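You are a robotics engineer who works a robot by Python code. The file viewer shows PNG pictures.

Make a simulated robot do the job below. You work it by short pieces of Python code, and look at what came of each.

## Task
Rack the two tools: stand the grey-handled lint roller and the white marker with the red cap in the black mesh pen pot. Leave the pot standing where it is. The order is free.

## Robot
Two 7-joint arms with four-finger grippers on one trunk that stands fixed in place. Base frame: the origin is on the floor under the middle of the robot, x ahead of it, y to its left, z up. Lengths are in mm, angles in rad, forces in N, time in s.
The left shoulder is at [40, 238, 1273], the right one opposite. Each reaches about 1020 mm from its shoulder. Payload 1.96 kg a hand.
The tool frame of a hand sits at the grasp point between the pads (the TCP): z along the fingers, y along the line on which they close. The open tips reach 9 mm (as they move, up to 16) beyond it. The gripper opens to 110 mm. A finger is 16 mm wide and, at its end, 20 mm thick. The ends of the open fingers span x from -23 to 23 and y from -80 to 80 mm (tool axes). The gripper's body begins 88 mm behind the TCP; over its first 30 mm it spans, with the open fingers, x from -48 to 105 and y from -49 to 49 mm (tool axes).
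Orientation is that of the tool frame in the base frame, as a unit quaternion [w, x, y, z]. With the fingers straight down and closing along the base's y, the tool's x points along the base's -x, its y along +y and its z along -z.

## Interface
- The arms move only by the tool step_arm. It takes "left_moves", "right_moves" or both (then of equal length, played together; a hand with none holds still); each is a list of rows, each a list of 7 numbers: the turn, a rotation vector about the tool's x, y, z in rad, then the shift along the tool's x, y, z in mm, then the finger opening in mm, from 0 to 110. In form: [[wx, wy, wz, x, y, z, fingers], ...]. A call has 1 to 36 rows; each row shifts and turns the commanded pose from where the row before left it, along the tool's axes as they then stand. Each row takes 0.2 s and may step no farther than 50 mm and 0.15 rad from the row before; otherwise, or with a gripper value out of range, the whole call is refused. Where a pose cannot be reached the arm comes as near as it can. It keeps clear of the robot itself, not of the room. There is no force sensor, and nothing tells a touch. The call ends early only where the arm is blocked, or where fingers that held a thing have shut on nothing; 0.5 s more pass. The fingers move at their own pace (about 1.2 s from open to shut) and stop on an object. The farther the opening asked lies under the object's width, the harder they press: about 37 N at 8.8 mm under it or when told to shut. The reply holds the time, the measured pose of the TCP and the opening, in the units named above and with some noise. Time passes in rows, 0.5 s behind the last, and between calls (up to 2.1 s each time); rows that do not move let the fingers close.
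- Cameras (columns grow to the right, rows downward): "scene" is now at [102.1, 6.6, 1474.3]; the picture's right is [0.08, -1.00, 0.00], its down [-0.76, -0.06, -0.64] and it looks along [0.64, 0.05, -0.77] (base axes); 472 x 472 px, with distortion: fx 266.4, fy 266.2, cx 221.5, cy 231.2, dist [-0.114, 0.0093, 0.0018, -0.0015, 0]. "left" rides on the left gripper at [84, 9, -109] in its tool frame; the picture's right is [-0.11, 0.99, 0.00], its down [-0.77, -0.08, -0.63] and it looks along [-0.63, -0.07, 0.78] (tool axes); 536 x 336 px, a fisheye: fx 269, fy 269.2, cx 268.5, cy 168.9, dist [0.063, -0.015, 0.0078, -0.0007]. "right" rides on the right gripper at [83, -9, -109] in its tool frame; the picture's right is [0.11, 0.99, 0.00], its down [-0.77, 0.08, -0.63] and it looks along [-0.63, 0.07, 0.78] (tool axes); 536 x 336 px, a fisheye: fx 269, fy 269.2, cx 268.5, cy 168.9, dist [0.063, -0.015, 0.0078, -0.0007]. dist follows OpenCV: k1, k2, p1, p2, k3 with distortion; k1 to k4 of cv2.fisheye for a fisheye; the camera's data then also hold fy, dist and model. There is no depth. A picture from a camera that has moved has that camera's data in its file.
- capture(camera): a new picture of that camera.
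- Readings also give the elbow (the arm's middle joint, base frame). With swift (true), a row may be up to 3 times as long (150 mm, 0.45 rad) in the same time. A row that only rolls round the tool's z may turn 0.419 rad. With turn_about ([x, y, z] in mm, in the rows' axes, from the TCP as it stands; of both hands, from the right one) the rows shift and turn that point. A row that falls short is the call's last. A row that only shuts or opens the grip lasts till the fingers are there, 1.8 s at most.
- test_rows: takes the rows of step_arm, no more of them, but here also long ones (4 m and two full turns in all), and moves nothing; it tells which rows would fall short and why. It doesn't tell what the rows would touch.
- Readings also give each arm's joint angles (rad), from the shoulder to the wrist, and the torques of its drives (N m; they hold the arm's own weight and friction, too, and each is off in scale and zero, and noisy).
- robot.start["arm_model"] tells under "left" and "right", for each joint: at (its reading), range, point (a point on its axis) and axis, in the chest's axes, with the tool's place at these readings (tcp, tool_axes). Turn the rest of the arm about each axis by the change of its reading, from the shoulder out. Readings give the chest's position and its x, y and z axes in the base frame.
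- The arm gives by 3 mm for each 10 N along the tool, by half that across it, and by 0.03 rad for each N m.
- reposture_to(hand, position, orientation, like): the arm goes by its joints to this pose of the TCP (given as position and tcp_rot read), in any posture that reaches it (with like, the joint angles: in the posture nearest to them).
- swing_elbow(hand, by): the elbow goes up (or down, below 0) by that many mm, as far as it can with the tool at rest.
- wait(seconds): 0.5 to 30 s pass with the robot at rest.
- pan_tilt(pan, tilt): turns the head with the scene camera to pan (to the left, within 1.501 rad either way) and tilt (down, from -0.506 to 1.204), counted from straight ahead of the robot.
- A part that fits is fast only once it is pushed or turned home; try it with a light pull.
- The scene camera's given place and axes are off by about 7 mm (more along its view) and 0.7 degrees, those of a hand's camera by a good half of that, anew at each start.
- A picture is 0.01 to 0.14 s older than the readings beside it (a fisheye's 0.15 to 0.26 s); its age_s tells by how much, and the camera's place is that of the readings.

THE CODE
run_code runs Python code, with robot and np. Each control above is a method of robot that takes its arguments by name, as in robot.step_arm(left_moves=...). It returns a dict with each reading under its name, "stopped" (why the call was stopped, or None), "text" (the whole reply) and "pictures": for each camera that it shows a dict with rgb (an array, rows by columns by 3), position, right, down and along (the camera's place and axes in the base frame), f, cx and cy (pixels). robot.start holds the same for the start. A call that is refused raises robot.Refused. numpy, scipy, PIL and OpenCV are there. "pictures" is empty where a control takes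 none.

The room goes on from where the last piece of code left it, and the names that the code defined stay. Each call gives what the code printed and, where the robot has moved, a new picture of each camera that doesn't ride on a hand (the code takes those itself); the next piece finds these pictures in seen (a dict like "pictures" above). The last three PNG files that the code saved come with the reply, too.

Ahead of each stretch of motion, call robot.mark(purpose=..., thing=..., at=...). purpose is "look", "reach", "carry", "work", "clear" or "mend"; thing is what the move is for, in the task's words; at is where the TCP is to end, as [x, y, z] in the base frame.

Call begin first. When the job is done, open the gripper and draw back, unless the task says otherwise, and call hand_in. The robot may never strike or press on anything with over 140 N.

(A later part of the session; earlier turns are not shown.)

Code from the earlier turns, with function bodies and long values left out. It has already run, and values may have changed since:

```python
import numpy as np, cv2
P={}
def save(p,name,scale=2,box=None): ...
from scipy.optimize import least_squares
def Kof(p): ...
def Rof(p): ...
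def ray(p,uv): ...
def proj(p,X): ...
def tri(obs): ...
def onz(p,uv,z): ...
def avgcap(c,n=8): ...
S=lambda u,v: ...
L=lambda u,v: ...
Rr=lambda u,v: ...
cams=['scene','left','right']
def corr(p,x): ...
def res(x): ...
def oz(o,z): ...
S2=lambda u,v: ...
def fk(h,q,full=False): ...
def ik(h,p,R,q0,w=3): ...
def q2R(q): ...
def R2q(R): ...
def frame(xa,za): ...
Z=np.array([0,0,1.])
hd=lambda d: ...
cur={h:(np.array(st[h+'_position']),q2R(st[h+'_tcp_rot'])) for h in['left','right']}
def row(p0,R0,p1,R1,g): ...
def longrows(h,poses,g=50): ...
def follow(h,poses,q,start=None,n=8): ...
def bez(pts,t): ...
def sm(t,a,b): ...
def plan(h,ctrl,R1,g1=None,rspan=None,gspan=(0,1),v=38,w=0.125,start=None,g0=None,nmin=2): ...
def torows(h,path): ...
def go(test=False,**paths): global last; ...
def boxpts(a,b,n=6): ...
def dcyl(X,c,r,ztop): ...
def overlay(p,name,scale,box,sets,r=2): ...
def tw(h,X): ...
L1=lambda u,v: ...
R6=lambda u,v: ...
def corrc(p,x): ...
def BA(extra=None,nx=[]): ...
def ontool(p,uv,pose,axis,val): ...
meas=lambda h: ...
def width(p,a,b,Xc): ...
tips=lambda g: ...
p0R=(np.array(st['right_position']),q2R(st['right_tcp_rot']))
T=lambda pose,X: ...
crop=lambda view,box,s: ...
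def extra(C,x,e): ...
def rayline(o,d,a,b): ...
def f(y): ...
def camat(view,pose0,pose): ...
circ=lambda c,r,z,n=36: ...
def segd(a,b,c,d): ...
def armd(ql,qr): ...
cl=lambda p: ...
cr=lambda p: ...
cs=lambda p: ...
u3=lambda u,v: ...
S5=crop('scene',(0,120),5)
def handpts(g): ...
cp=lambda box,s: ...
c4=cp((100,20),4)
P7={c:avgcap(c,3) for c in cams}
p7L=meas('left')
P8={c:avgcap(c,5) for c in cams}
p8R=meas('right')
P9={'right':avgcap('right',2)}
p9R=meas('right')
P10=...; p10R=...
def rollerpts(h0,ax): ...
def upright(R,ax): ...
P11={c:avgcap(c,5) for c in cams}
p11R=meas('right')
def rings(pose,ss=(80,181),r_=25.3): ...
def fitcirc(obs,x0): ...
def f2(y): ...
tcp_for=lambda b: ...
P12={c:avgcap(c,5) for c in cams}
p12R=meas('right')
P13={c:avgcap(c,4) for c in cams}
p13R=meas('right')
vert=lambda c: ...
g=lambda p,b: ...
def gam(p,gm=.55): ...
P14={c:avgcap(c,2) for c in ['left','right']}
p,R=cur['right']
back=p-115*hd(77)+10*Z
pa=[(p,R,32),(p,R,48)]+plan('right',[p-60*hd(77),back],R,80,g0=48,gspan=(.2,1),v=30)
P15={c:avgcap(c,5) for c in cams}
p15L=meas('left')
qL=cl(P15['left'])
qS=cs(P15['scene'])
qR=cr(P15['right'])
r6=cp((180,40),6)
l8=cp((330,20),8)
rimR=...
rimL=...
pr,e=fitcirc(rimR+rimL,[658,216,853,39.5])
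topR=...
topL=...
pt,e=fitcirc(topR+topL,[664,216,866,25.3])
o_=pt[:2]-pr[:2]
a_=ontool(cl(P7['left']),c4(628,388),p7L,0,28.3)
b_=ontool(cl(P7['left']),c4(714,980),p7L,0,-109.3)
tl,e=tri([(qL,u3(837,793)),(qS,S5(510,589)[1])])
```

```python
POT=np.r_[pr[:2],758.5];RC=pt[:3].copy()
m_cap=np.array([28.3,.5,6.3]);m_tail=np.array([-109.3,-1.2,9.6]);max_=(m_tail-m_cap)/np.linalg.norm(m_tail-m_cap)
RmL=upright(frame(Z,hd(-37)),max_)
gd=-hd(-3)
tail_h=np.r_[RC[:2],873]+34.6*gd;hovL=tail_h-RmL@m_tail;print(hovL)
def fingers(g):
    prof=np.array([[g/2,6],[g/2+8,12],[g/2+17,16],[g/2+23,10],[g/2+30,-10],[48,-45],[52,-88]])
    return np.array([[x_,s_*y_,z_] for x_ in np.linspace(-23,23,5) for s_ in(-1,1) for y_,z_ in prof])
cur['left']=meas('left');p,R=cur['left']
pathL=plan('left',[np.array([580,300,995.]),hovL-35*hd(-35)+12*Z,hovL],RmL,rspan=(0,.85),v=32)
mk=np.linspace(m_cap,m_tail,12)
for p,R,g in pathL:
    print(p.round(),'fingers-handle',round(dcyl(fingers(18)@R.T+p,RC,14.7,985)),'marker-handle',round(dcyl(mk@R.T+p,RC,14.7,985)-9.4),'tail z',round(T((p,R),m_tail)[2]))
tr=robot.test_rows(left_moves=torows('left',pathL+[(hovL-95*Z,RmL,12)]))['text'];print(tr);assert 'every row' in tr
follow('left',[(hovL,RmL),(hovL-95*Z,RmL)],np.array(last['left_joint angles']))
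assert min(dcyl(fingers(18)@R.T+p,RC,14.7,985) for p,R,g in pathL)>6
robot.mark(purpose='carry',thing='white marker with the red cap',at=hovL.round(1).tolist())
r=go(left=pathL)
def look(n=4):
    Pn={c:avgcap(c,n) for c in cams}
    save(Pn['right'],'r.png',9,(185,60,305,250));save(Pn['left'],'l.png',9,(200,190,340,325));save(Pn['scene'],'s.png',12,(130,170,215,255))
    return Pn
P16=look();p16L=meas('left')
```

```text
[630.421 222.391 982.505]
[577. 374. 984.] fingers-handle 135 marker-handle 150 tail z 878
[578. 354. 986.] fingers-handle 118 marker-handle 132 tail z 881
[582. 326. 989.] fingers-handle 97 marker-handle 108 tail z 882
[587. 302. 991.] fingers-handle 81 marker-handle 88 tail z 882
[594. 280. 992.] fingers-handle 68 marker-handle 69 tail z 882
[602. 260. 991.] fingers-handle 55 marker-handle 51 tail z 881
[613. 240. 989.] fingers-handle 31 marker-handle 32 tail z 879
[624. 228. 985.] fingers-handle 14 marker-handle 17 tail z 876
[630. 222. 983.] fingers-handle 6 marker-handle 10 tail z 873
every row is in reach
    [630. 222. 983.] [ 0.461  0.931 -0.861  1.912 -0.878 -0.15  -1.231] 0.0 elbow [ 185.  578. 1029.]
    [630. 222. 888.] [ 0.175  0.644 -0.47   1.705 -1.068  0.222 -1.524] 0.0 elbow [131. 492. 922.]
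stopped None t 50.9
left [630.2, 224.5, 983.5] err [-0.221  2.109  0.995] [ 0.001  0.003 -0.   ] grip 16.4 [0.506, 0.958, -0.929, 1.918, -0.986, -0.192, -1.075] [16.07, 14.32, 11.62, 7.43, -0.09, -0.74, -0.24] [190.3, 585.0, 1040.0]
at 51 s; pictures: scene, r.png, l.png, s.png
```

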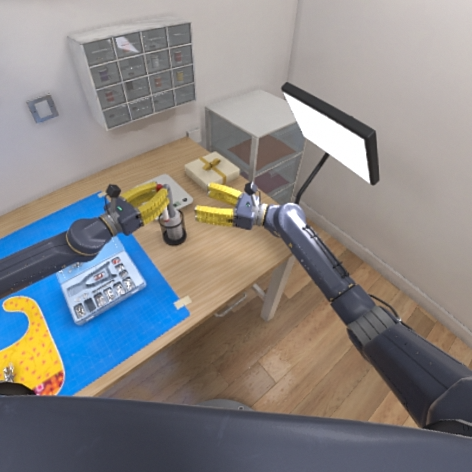

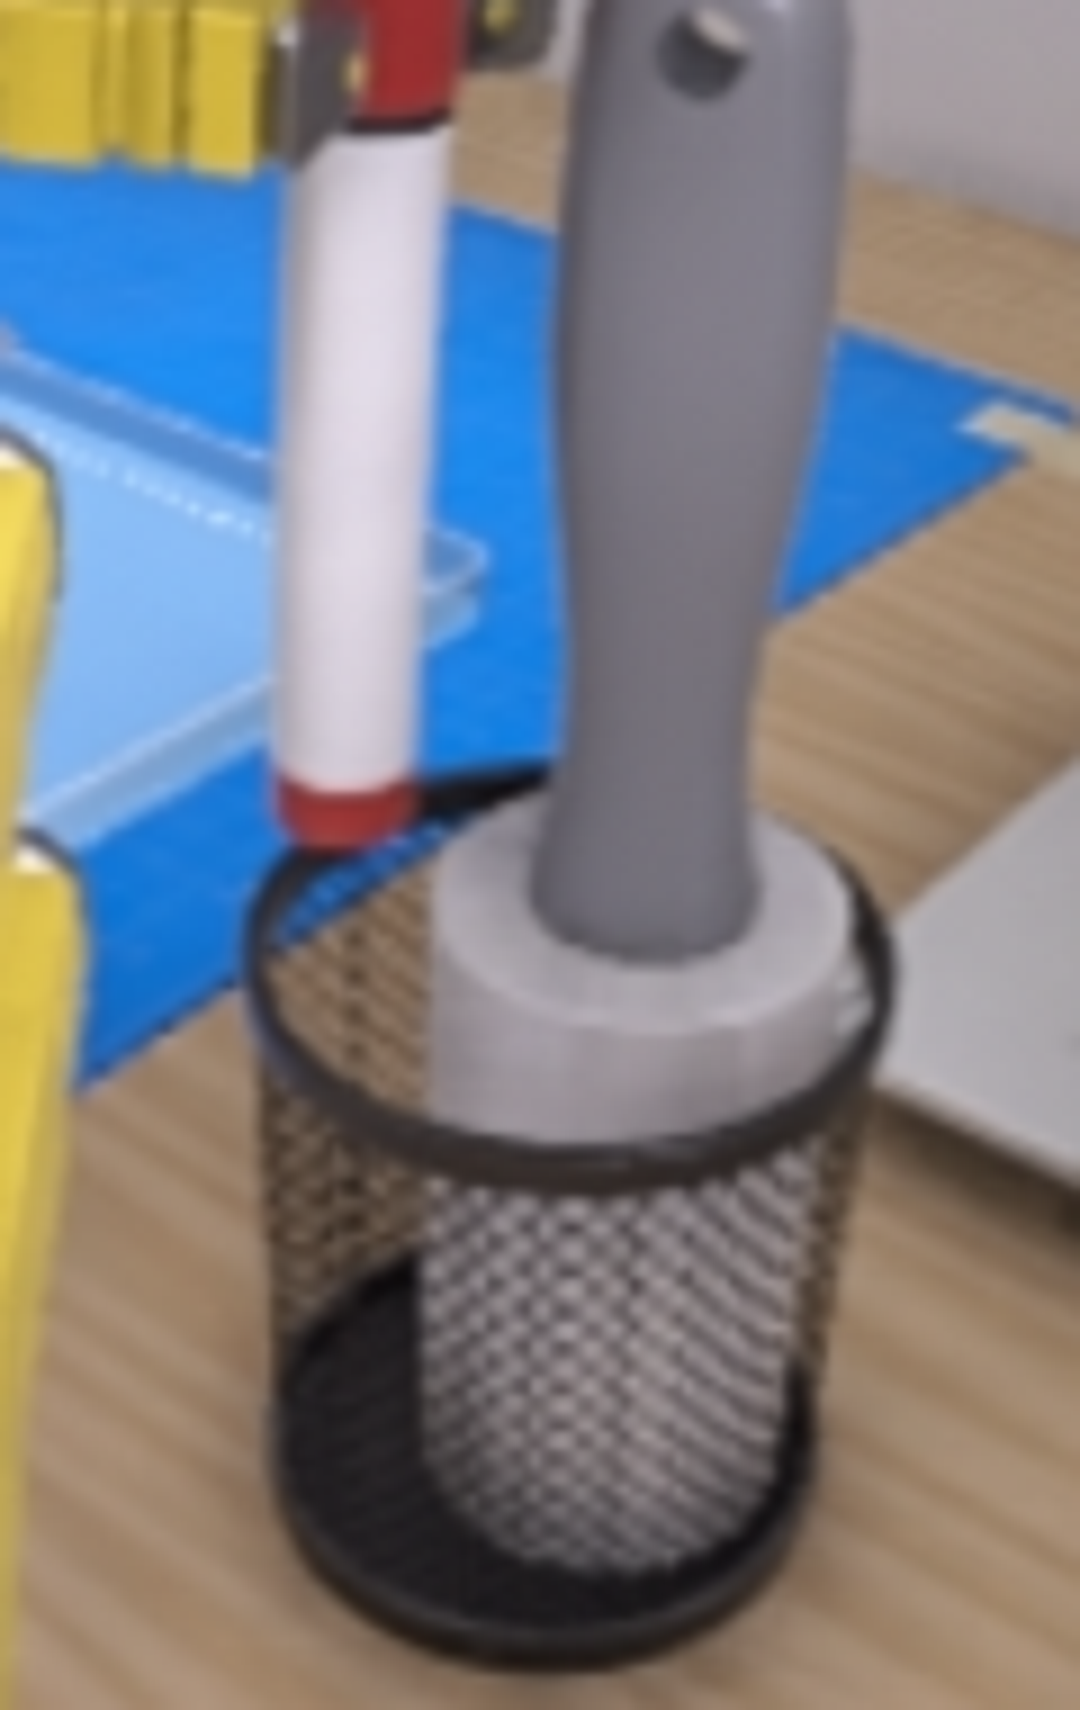

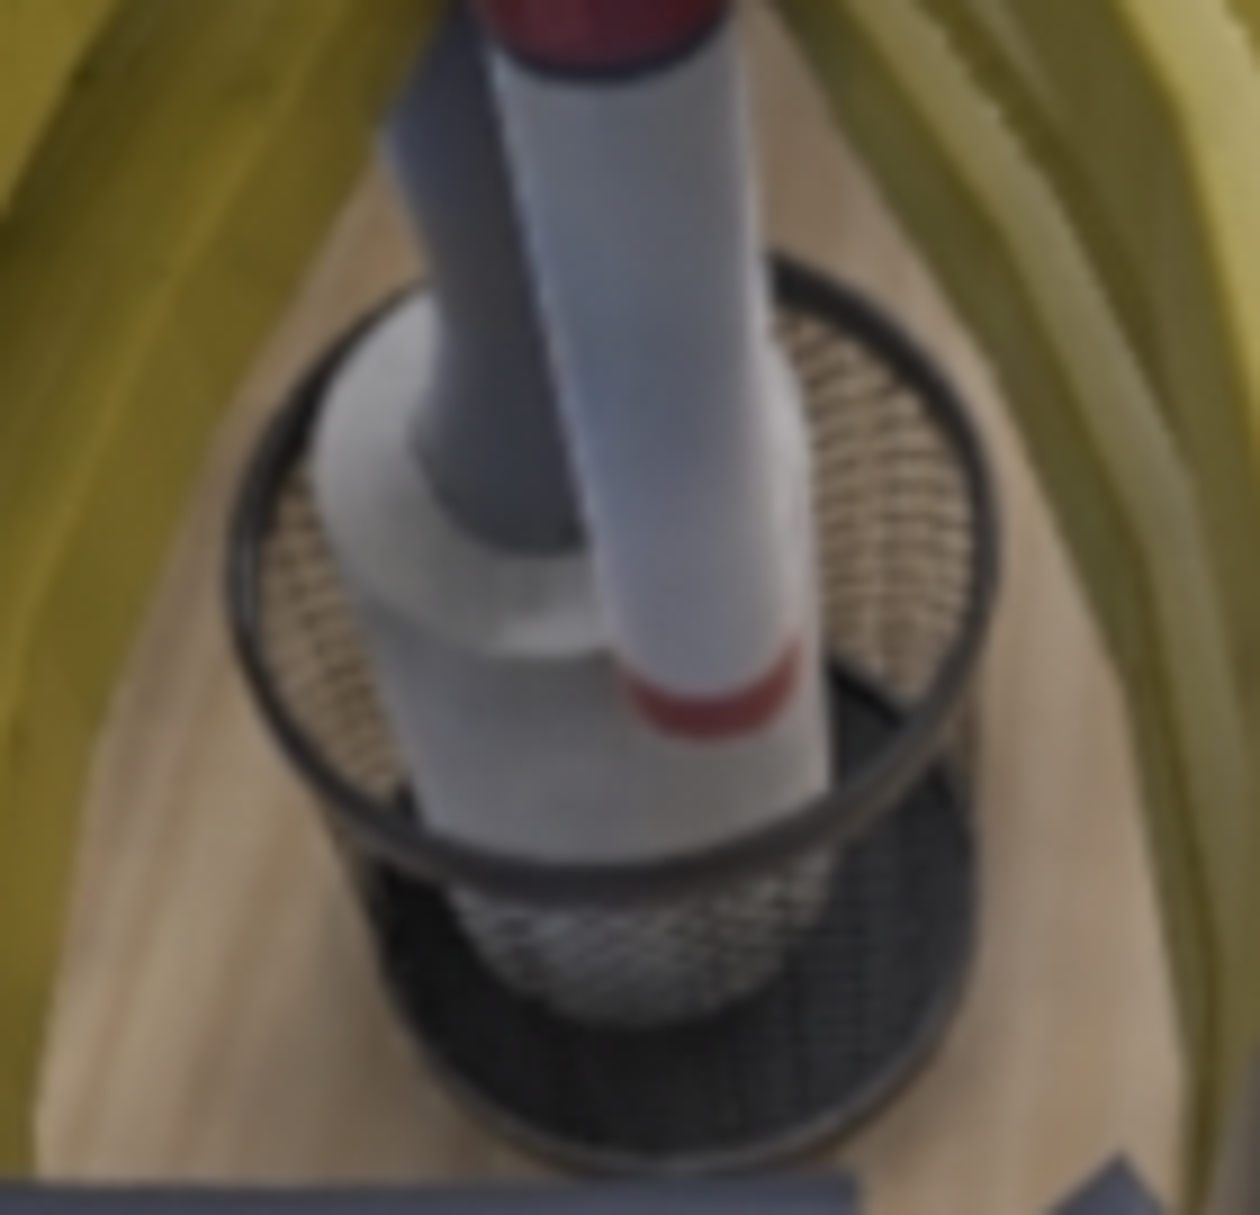

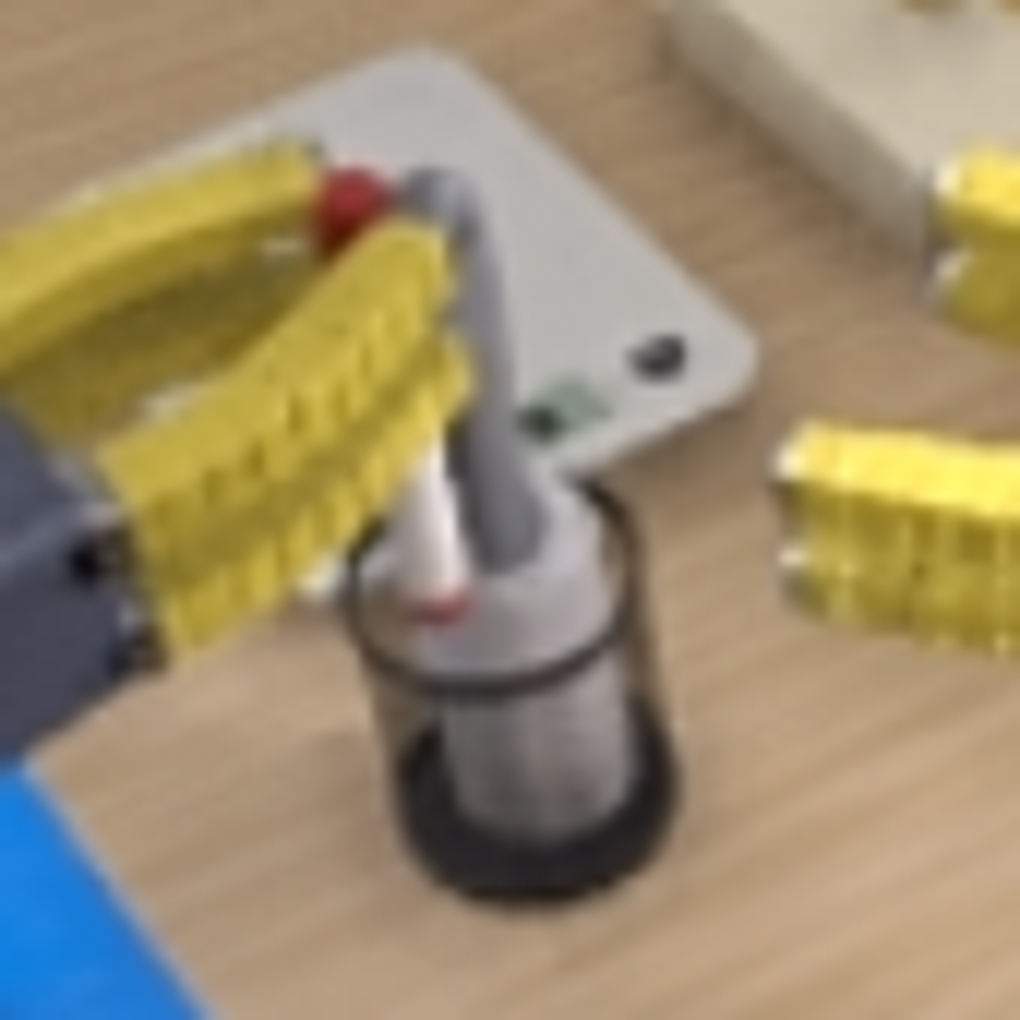

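```python
qL=cl(P16['left']);qS=cs(P16['scene']);qR=cr(P16['right']);r9b=cp((185,60),9);l9=cp((200,190),9)
rimR=[(qR,uv) for q,uv in rimR];topR=[(qR,uv) for q,uv in topR]
rimL=[(qL,l9(*o)) for o in[(400,300),(315,375),(258,470),(238,580),(265,700),(350,808),(470,870),(600,884),(740,860),(860,792),(945,700),(985,570),(965,450),(900,352),(800,280)]]
pr,e=fitcirc(rimR+rimL,[658,216,853,39.5]);print('rim',pr,e)
topL=[(qL,l9(*o)) for o in[(420,297),(345,365),(313,450),(335,550),(410,620),(510,655),(590,652),(770,340),(803,430)]]
pt,e=fitcirc(topR+topL,[664,216,866,25.3]);print('roll top',pt,e)
o_=pt[:2]-pr[:2];print('offset',o_,np.linalg.norm(o_),np.degrees(np.arctan2(o_[1],o_[0])))
msil=[(qR,r9b(*o)) for o in[(287,190),(280,480),(277,775),(447,135),(430,460),(414,780)]]+[(qL,l9(*o)) for o in[(492,70),(552,360),(612,650),(738,30),(765,300),(800,630)]]
def fitline(obs,z0=875,z1=960):
    s=least_squares(lambda y:[abs(rayline(*ray(q,uv),np.r_[y[:2],z0],np.r_[y[2:4],z1])[0])-y[4] for q,uv in obs],[636,219,636,219,8.7]);return s.x,s.fun.round(1)
ml,e=fitline(msil);print('marker',ml,e)
print('tail z',[rayline(*ray(qR,r9b(*o)),*vert(ml))[1] for o in[(345,822)]], T(p16L,m_tail),T(p16L,m_cap))
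for nm,c in(('low',ml[:2]),('high',ml[2:4])): print(nm,'to roll',np.linalg.norm(c-pt[:2])-pt[3]-ml[4],'outer reach',np.linalg.norm(c-pr[:2])+ml[4],'dir',np.degrees(np.arctan2(*(pt[:2]-c)[::-1])))
```

```text
rim [661.443 214.428 856.768  38.778] [-0.2 -0.2 -1.4 -0.7  0.5  0.4  0.2 -0.2 -1.2 -1.1  0.   1.3  1.1  0.4 -0.1 -0.5 -0.4  0.1  0.3  0.1  0.5  0.4  0.7  0.4 -0.1 -0.3 -0.1]
roll top [669.621 213.683 865.069  25.328] [-0.2  0.3  1.  -0.3  0.3  0.3  0.9  0.8 -0.1 -0.7 -0.7 -1.  -0.5 -0.3 -0.1 -0.2  0.3  0.3 -0.3  0.1]
offset [ 8.178 -0.745] 8.2118369030308 -5.204693129203417
marker [634.647 220.406 636.444 220.309   8.166] [-0.2 -0.2 -0.2 -0.2 -0.1 -0.2  0.1  0.1  0.2  0.2  0.1  0.3]
tail z [np.float64(873.2066085809253)] [635.358 220.269 873.976] [ 635.761  220.155 1011.625]
low to roll 2.1206245139854296 outer reach 35.62052148374926 dir -10.880590603933118
high to roll 0.33899499415207757 outer reach 33.847738233862756 dir -11.294562345245522
at 51 s; pictures: none, as the robot has not moved
```

```python
cur['left']=meas('left');p,R=cur['left']
w=np.r_[ml[:2]-ml[2:4],-85];w/=np.linalg.norm(w);max_=R.T@w;Rn=upright(R,max_)
tail_now=np.r_[ml[:2],873.3];m_tail=R.T@(tail_now-p)
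tgt=pt[:2]-(pt[3]+ml[4]+0.3)*hd(-8.5)[:2];print(tgt)
at=lambda z:np.r_[tgt,z]-Rn@m_tail
pa=[(at(z),Rn,12) for z in[871,867,862,856,850,846]]
robot.mark(purpose='carry',thing='white marker with the red cap',at=at(846).round(1).tolist())
r=go(left=pa)
P17=look();p17L=meas('left')
```

```text
[636.199 218.678]
stopped None t 52.4
left [629.0, 223.0, 956.4] err [-0.424  0.103  0.323] [0.004 0.002 0.003] grip 16.4 [0.349, 0.862, -0.738, 1.866, -1.187, -0.066, -1.059] [16.22, 13.66, 10.7, 7.78, 0.06, -0.83, -0.09] [165.6, 559.6, 994.7]
at 52 s; pictures: scene, r.png, l.png, s.png
```

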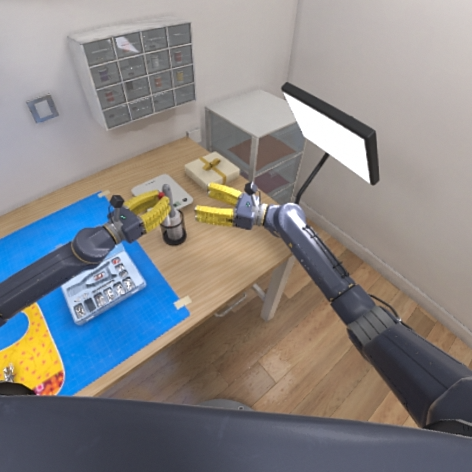

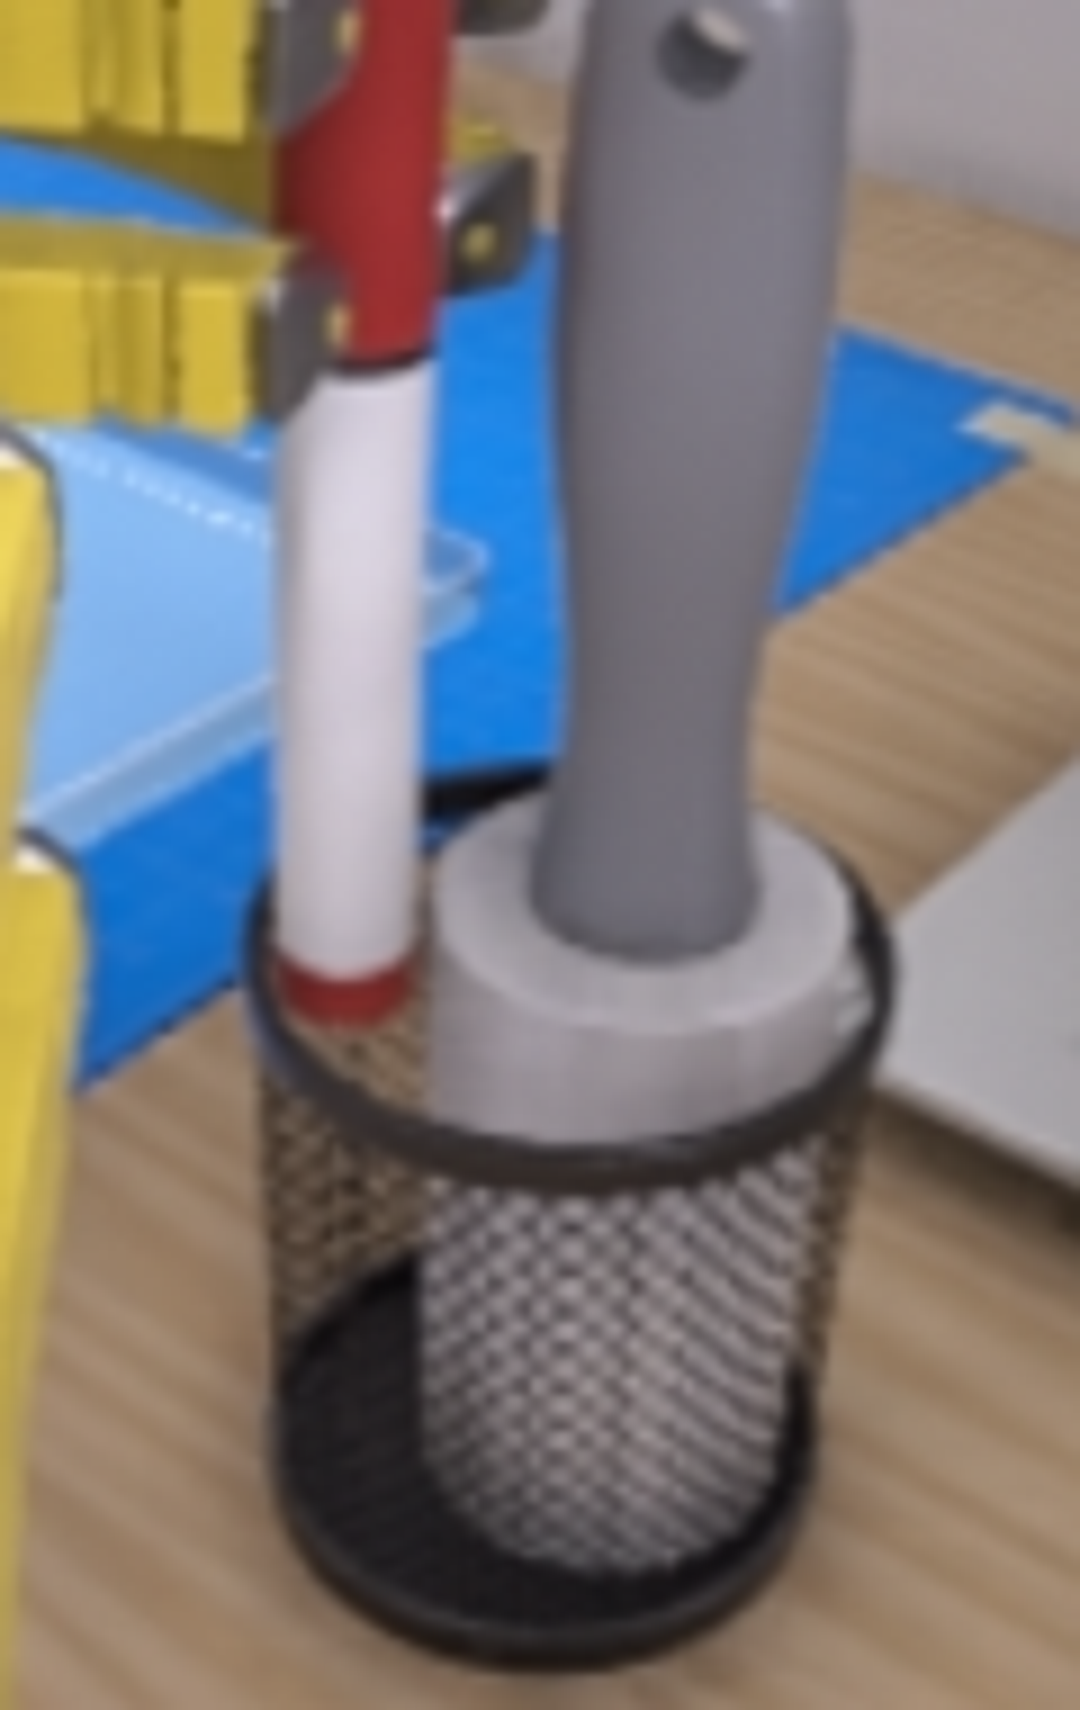

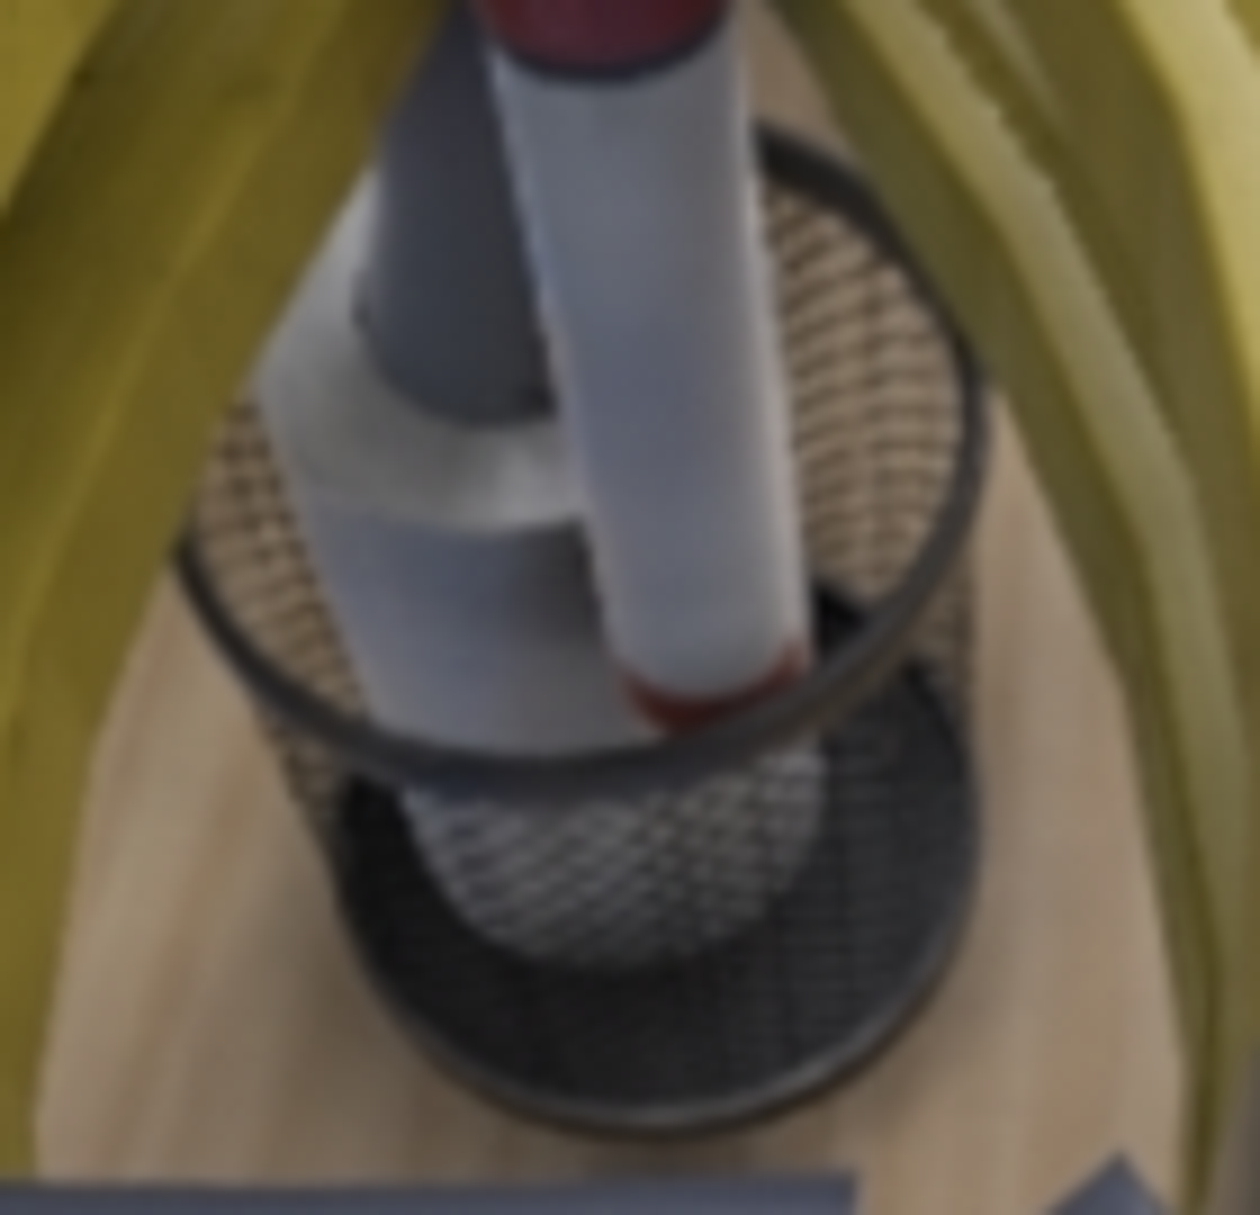

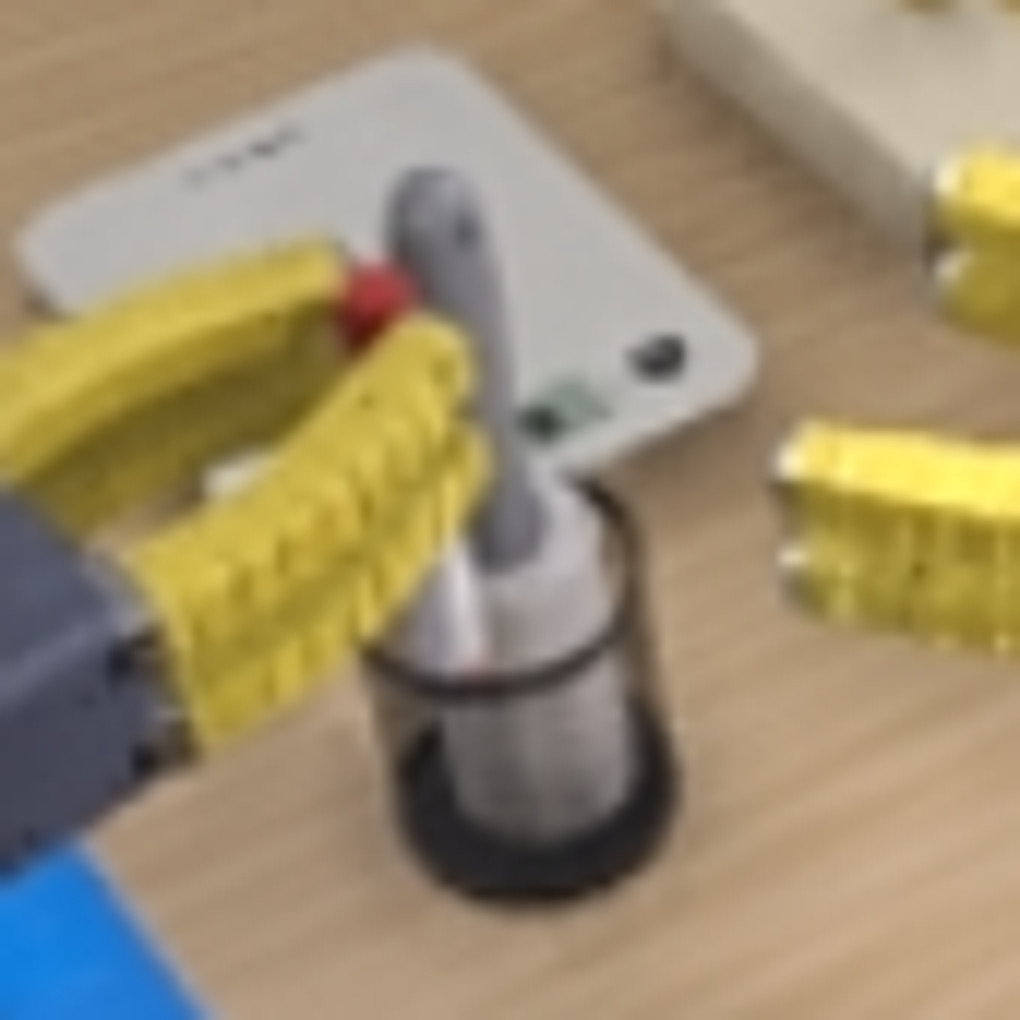

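```python
cur['left']=meas('left');p,R=cur['left']
e4=np.r_[p[:2]+0.6*hd(-10)[:2],891.]
pa=plan('left',[e4],R,v=12)
tr=robot.test_rows(left_moves=torows('left',pa))['text'];print(tr);assert 'every row' in tr
robot.mark(purpose='carry',thing='white marker with the red cap',at=e4.round(1).tolist())
r=go(left=pa)
P18=look();p18L=meas('left')
save(P18['left'],'l.png',6,(160,60,360,300))
```

```text
every row is in reach
stopped None t 54.3
left [629.1, 221.0, 892.7] err [-0.491 -1.896  1.7  ] [0. 0. 0.] grip 17.0 [0.141, 0.595, -0.384, 1.717, -1.262, 0.29, -1.417] [13.47, 11.34, 8.17, 10.13, 0.42, -0.41, -0.04] [121.1, 474.6, 908.6]
at 54 s; pictures: scene, r.png, s.png, l.png
```

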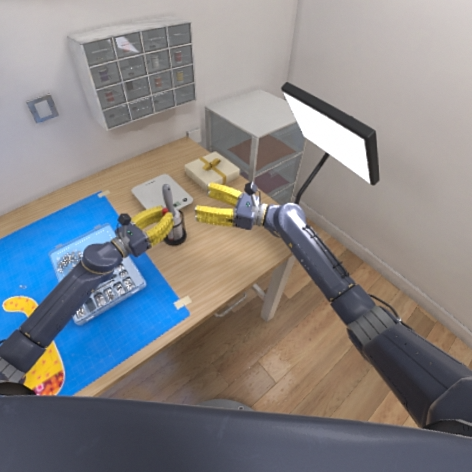

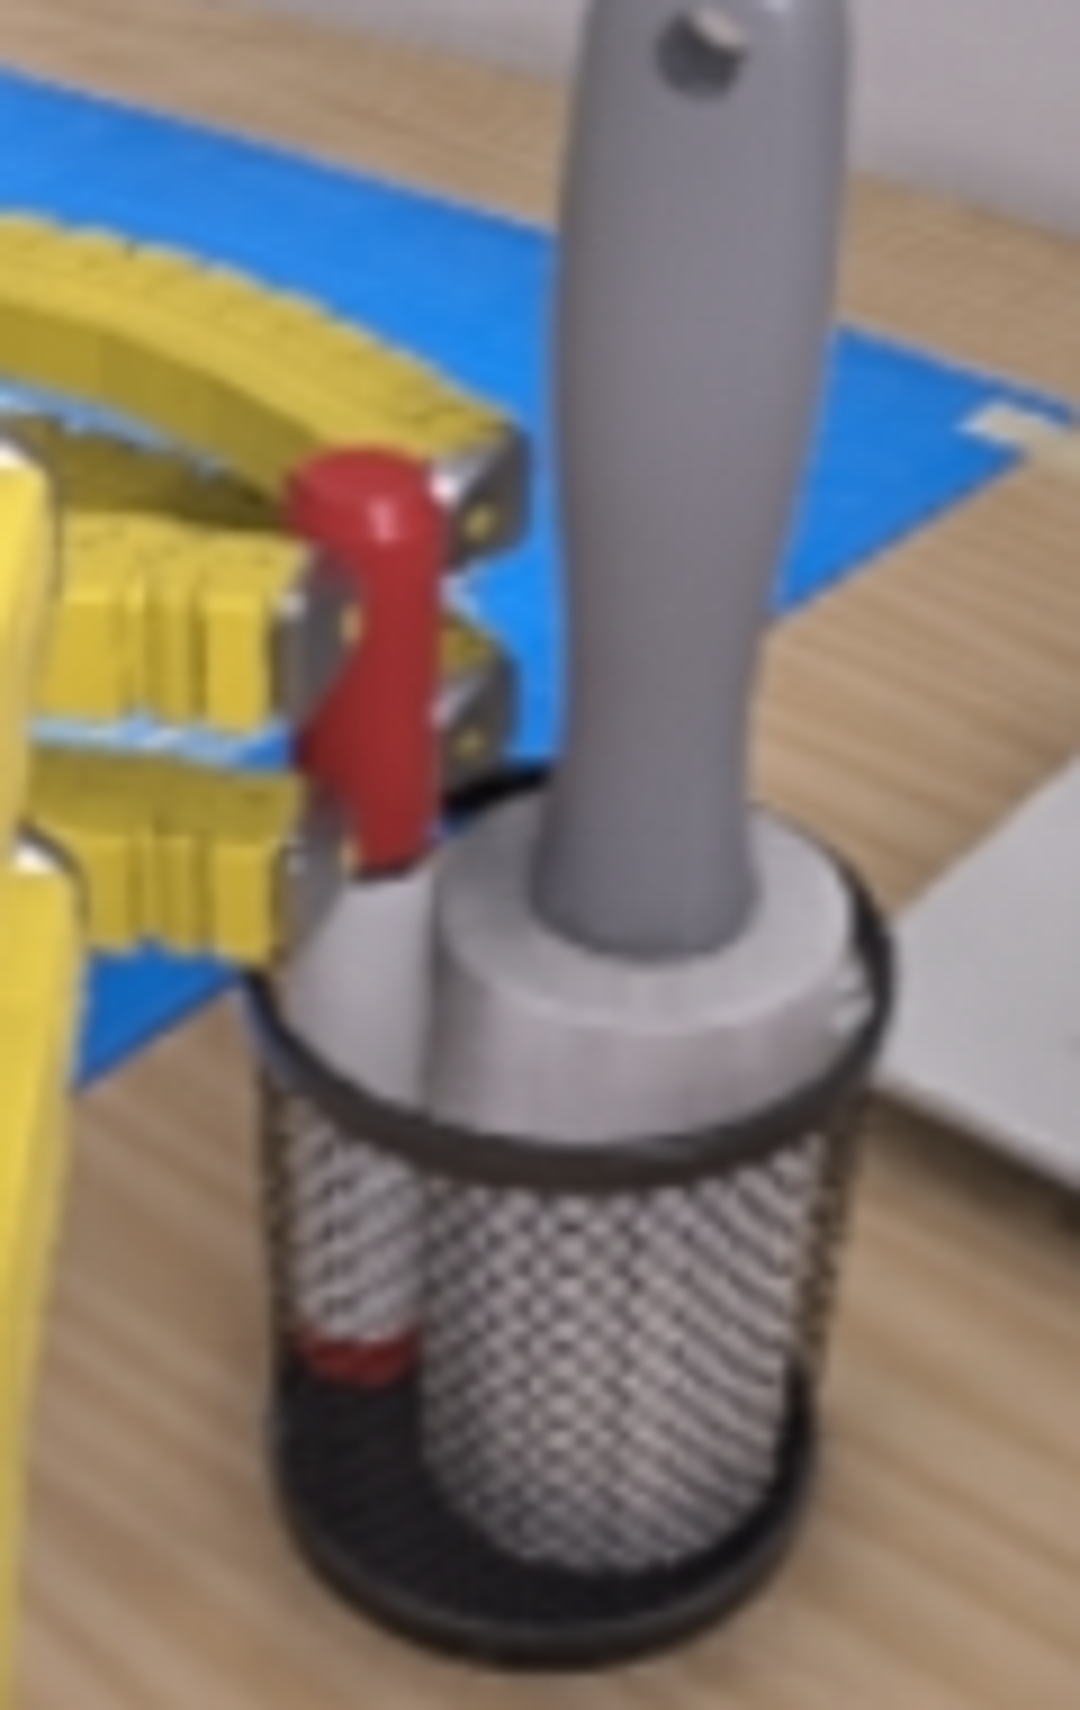

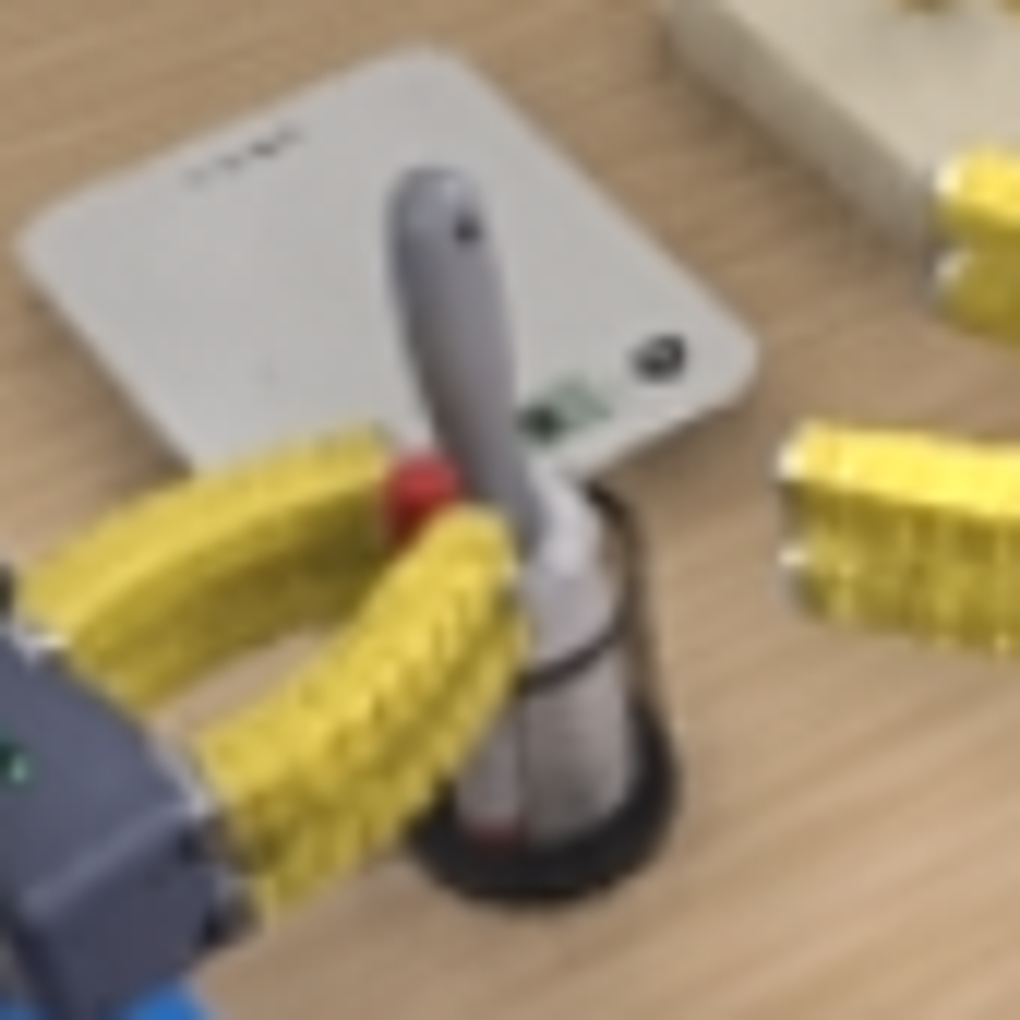

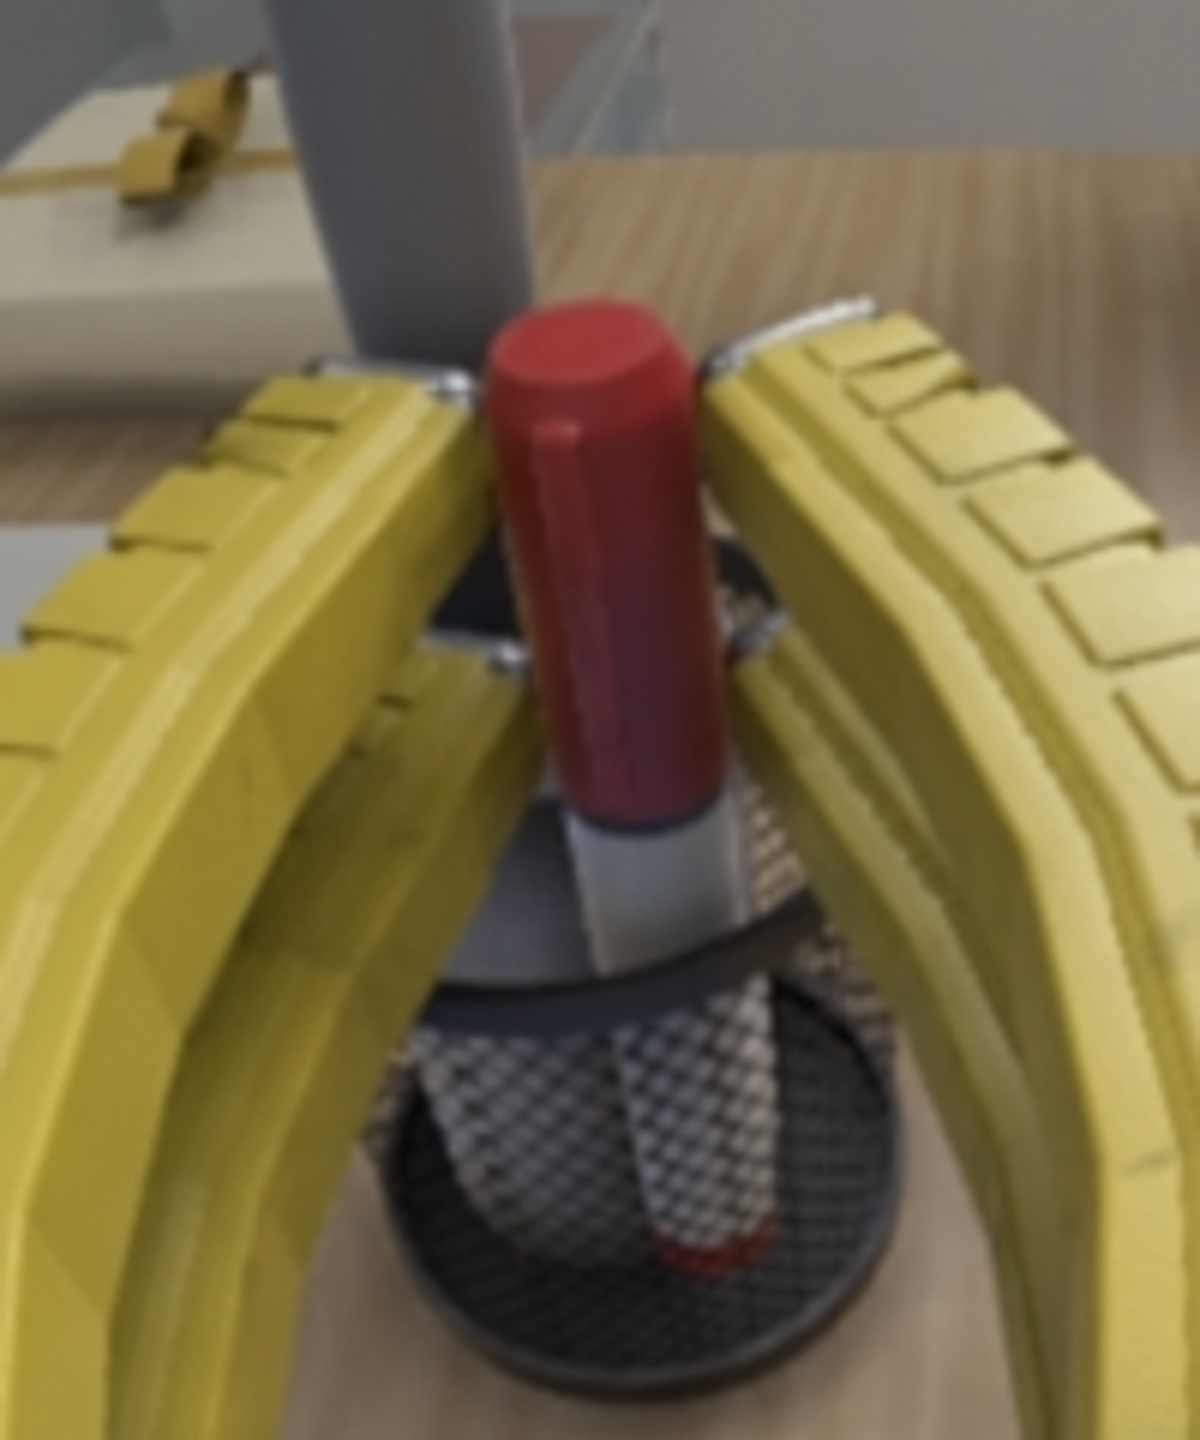

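```python
cur['left']=meas('left');p,R=cur['left']
backL=p-110*hd(-37)+45*Z
robot.mark(purpose='clear',thing='white marker with the red cap',at=backL.round(1).tolist())
r=go(left=[(p,R,29)])
P19=look()
save(P19['left'],'l.png',6,(160,60,360,300))
```

```text
stopped None t 55.1
left [629.0, 221.2, 892.6] err [-0.1  0.2 -0.1] [-0.001  0.002 -0.001] grip 29.4 [0.141, 0.597, -0.386, 1.719, -1.262, 0.288, -1.414] [13.18, 11.31, 8.38, 9.9, 0.51, -0.24, -0.05] [123.3, 477.9, 910.4]
at 55 s; pictures: scene, r.png, s.png, l.png
```

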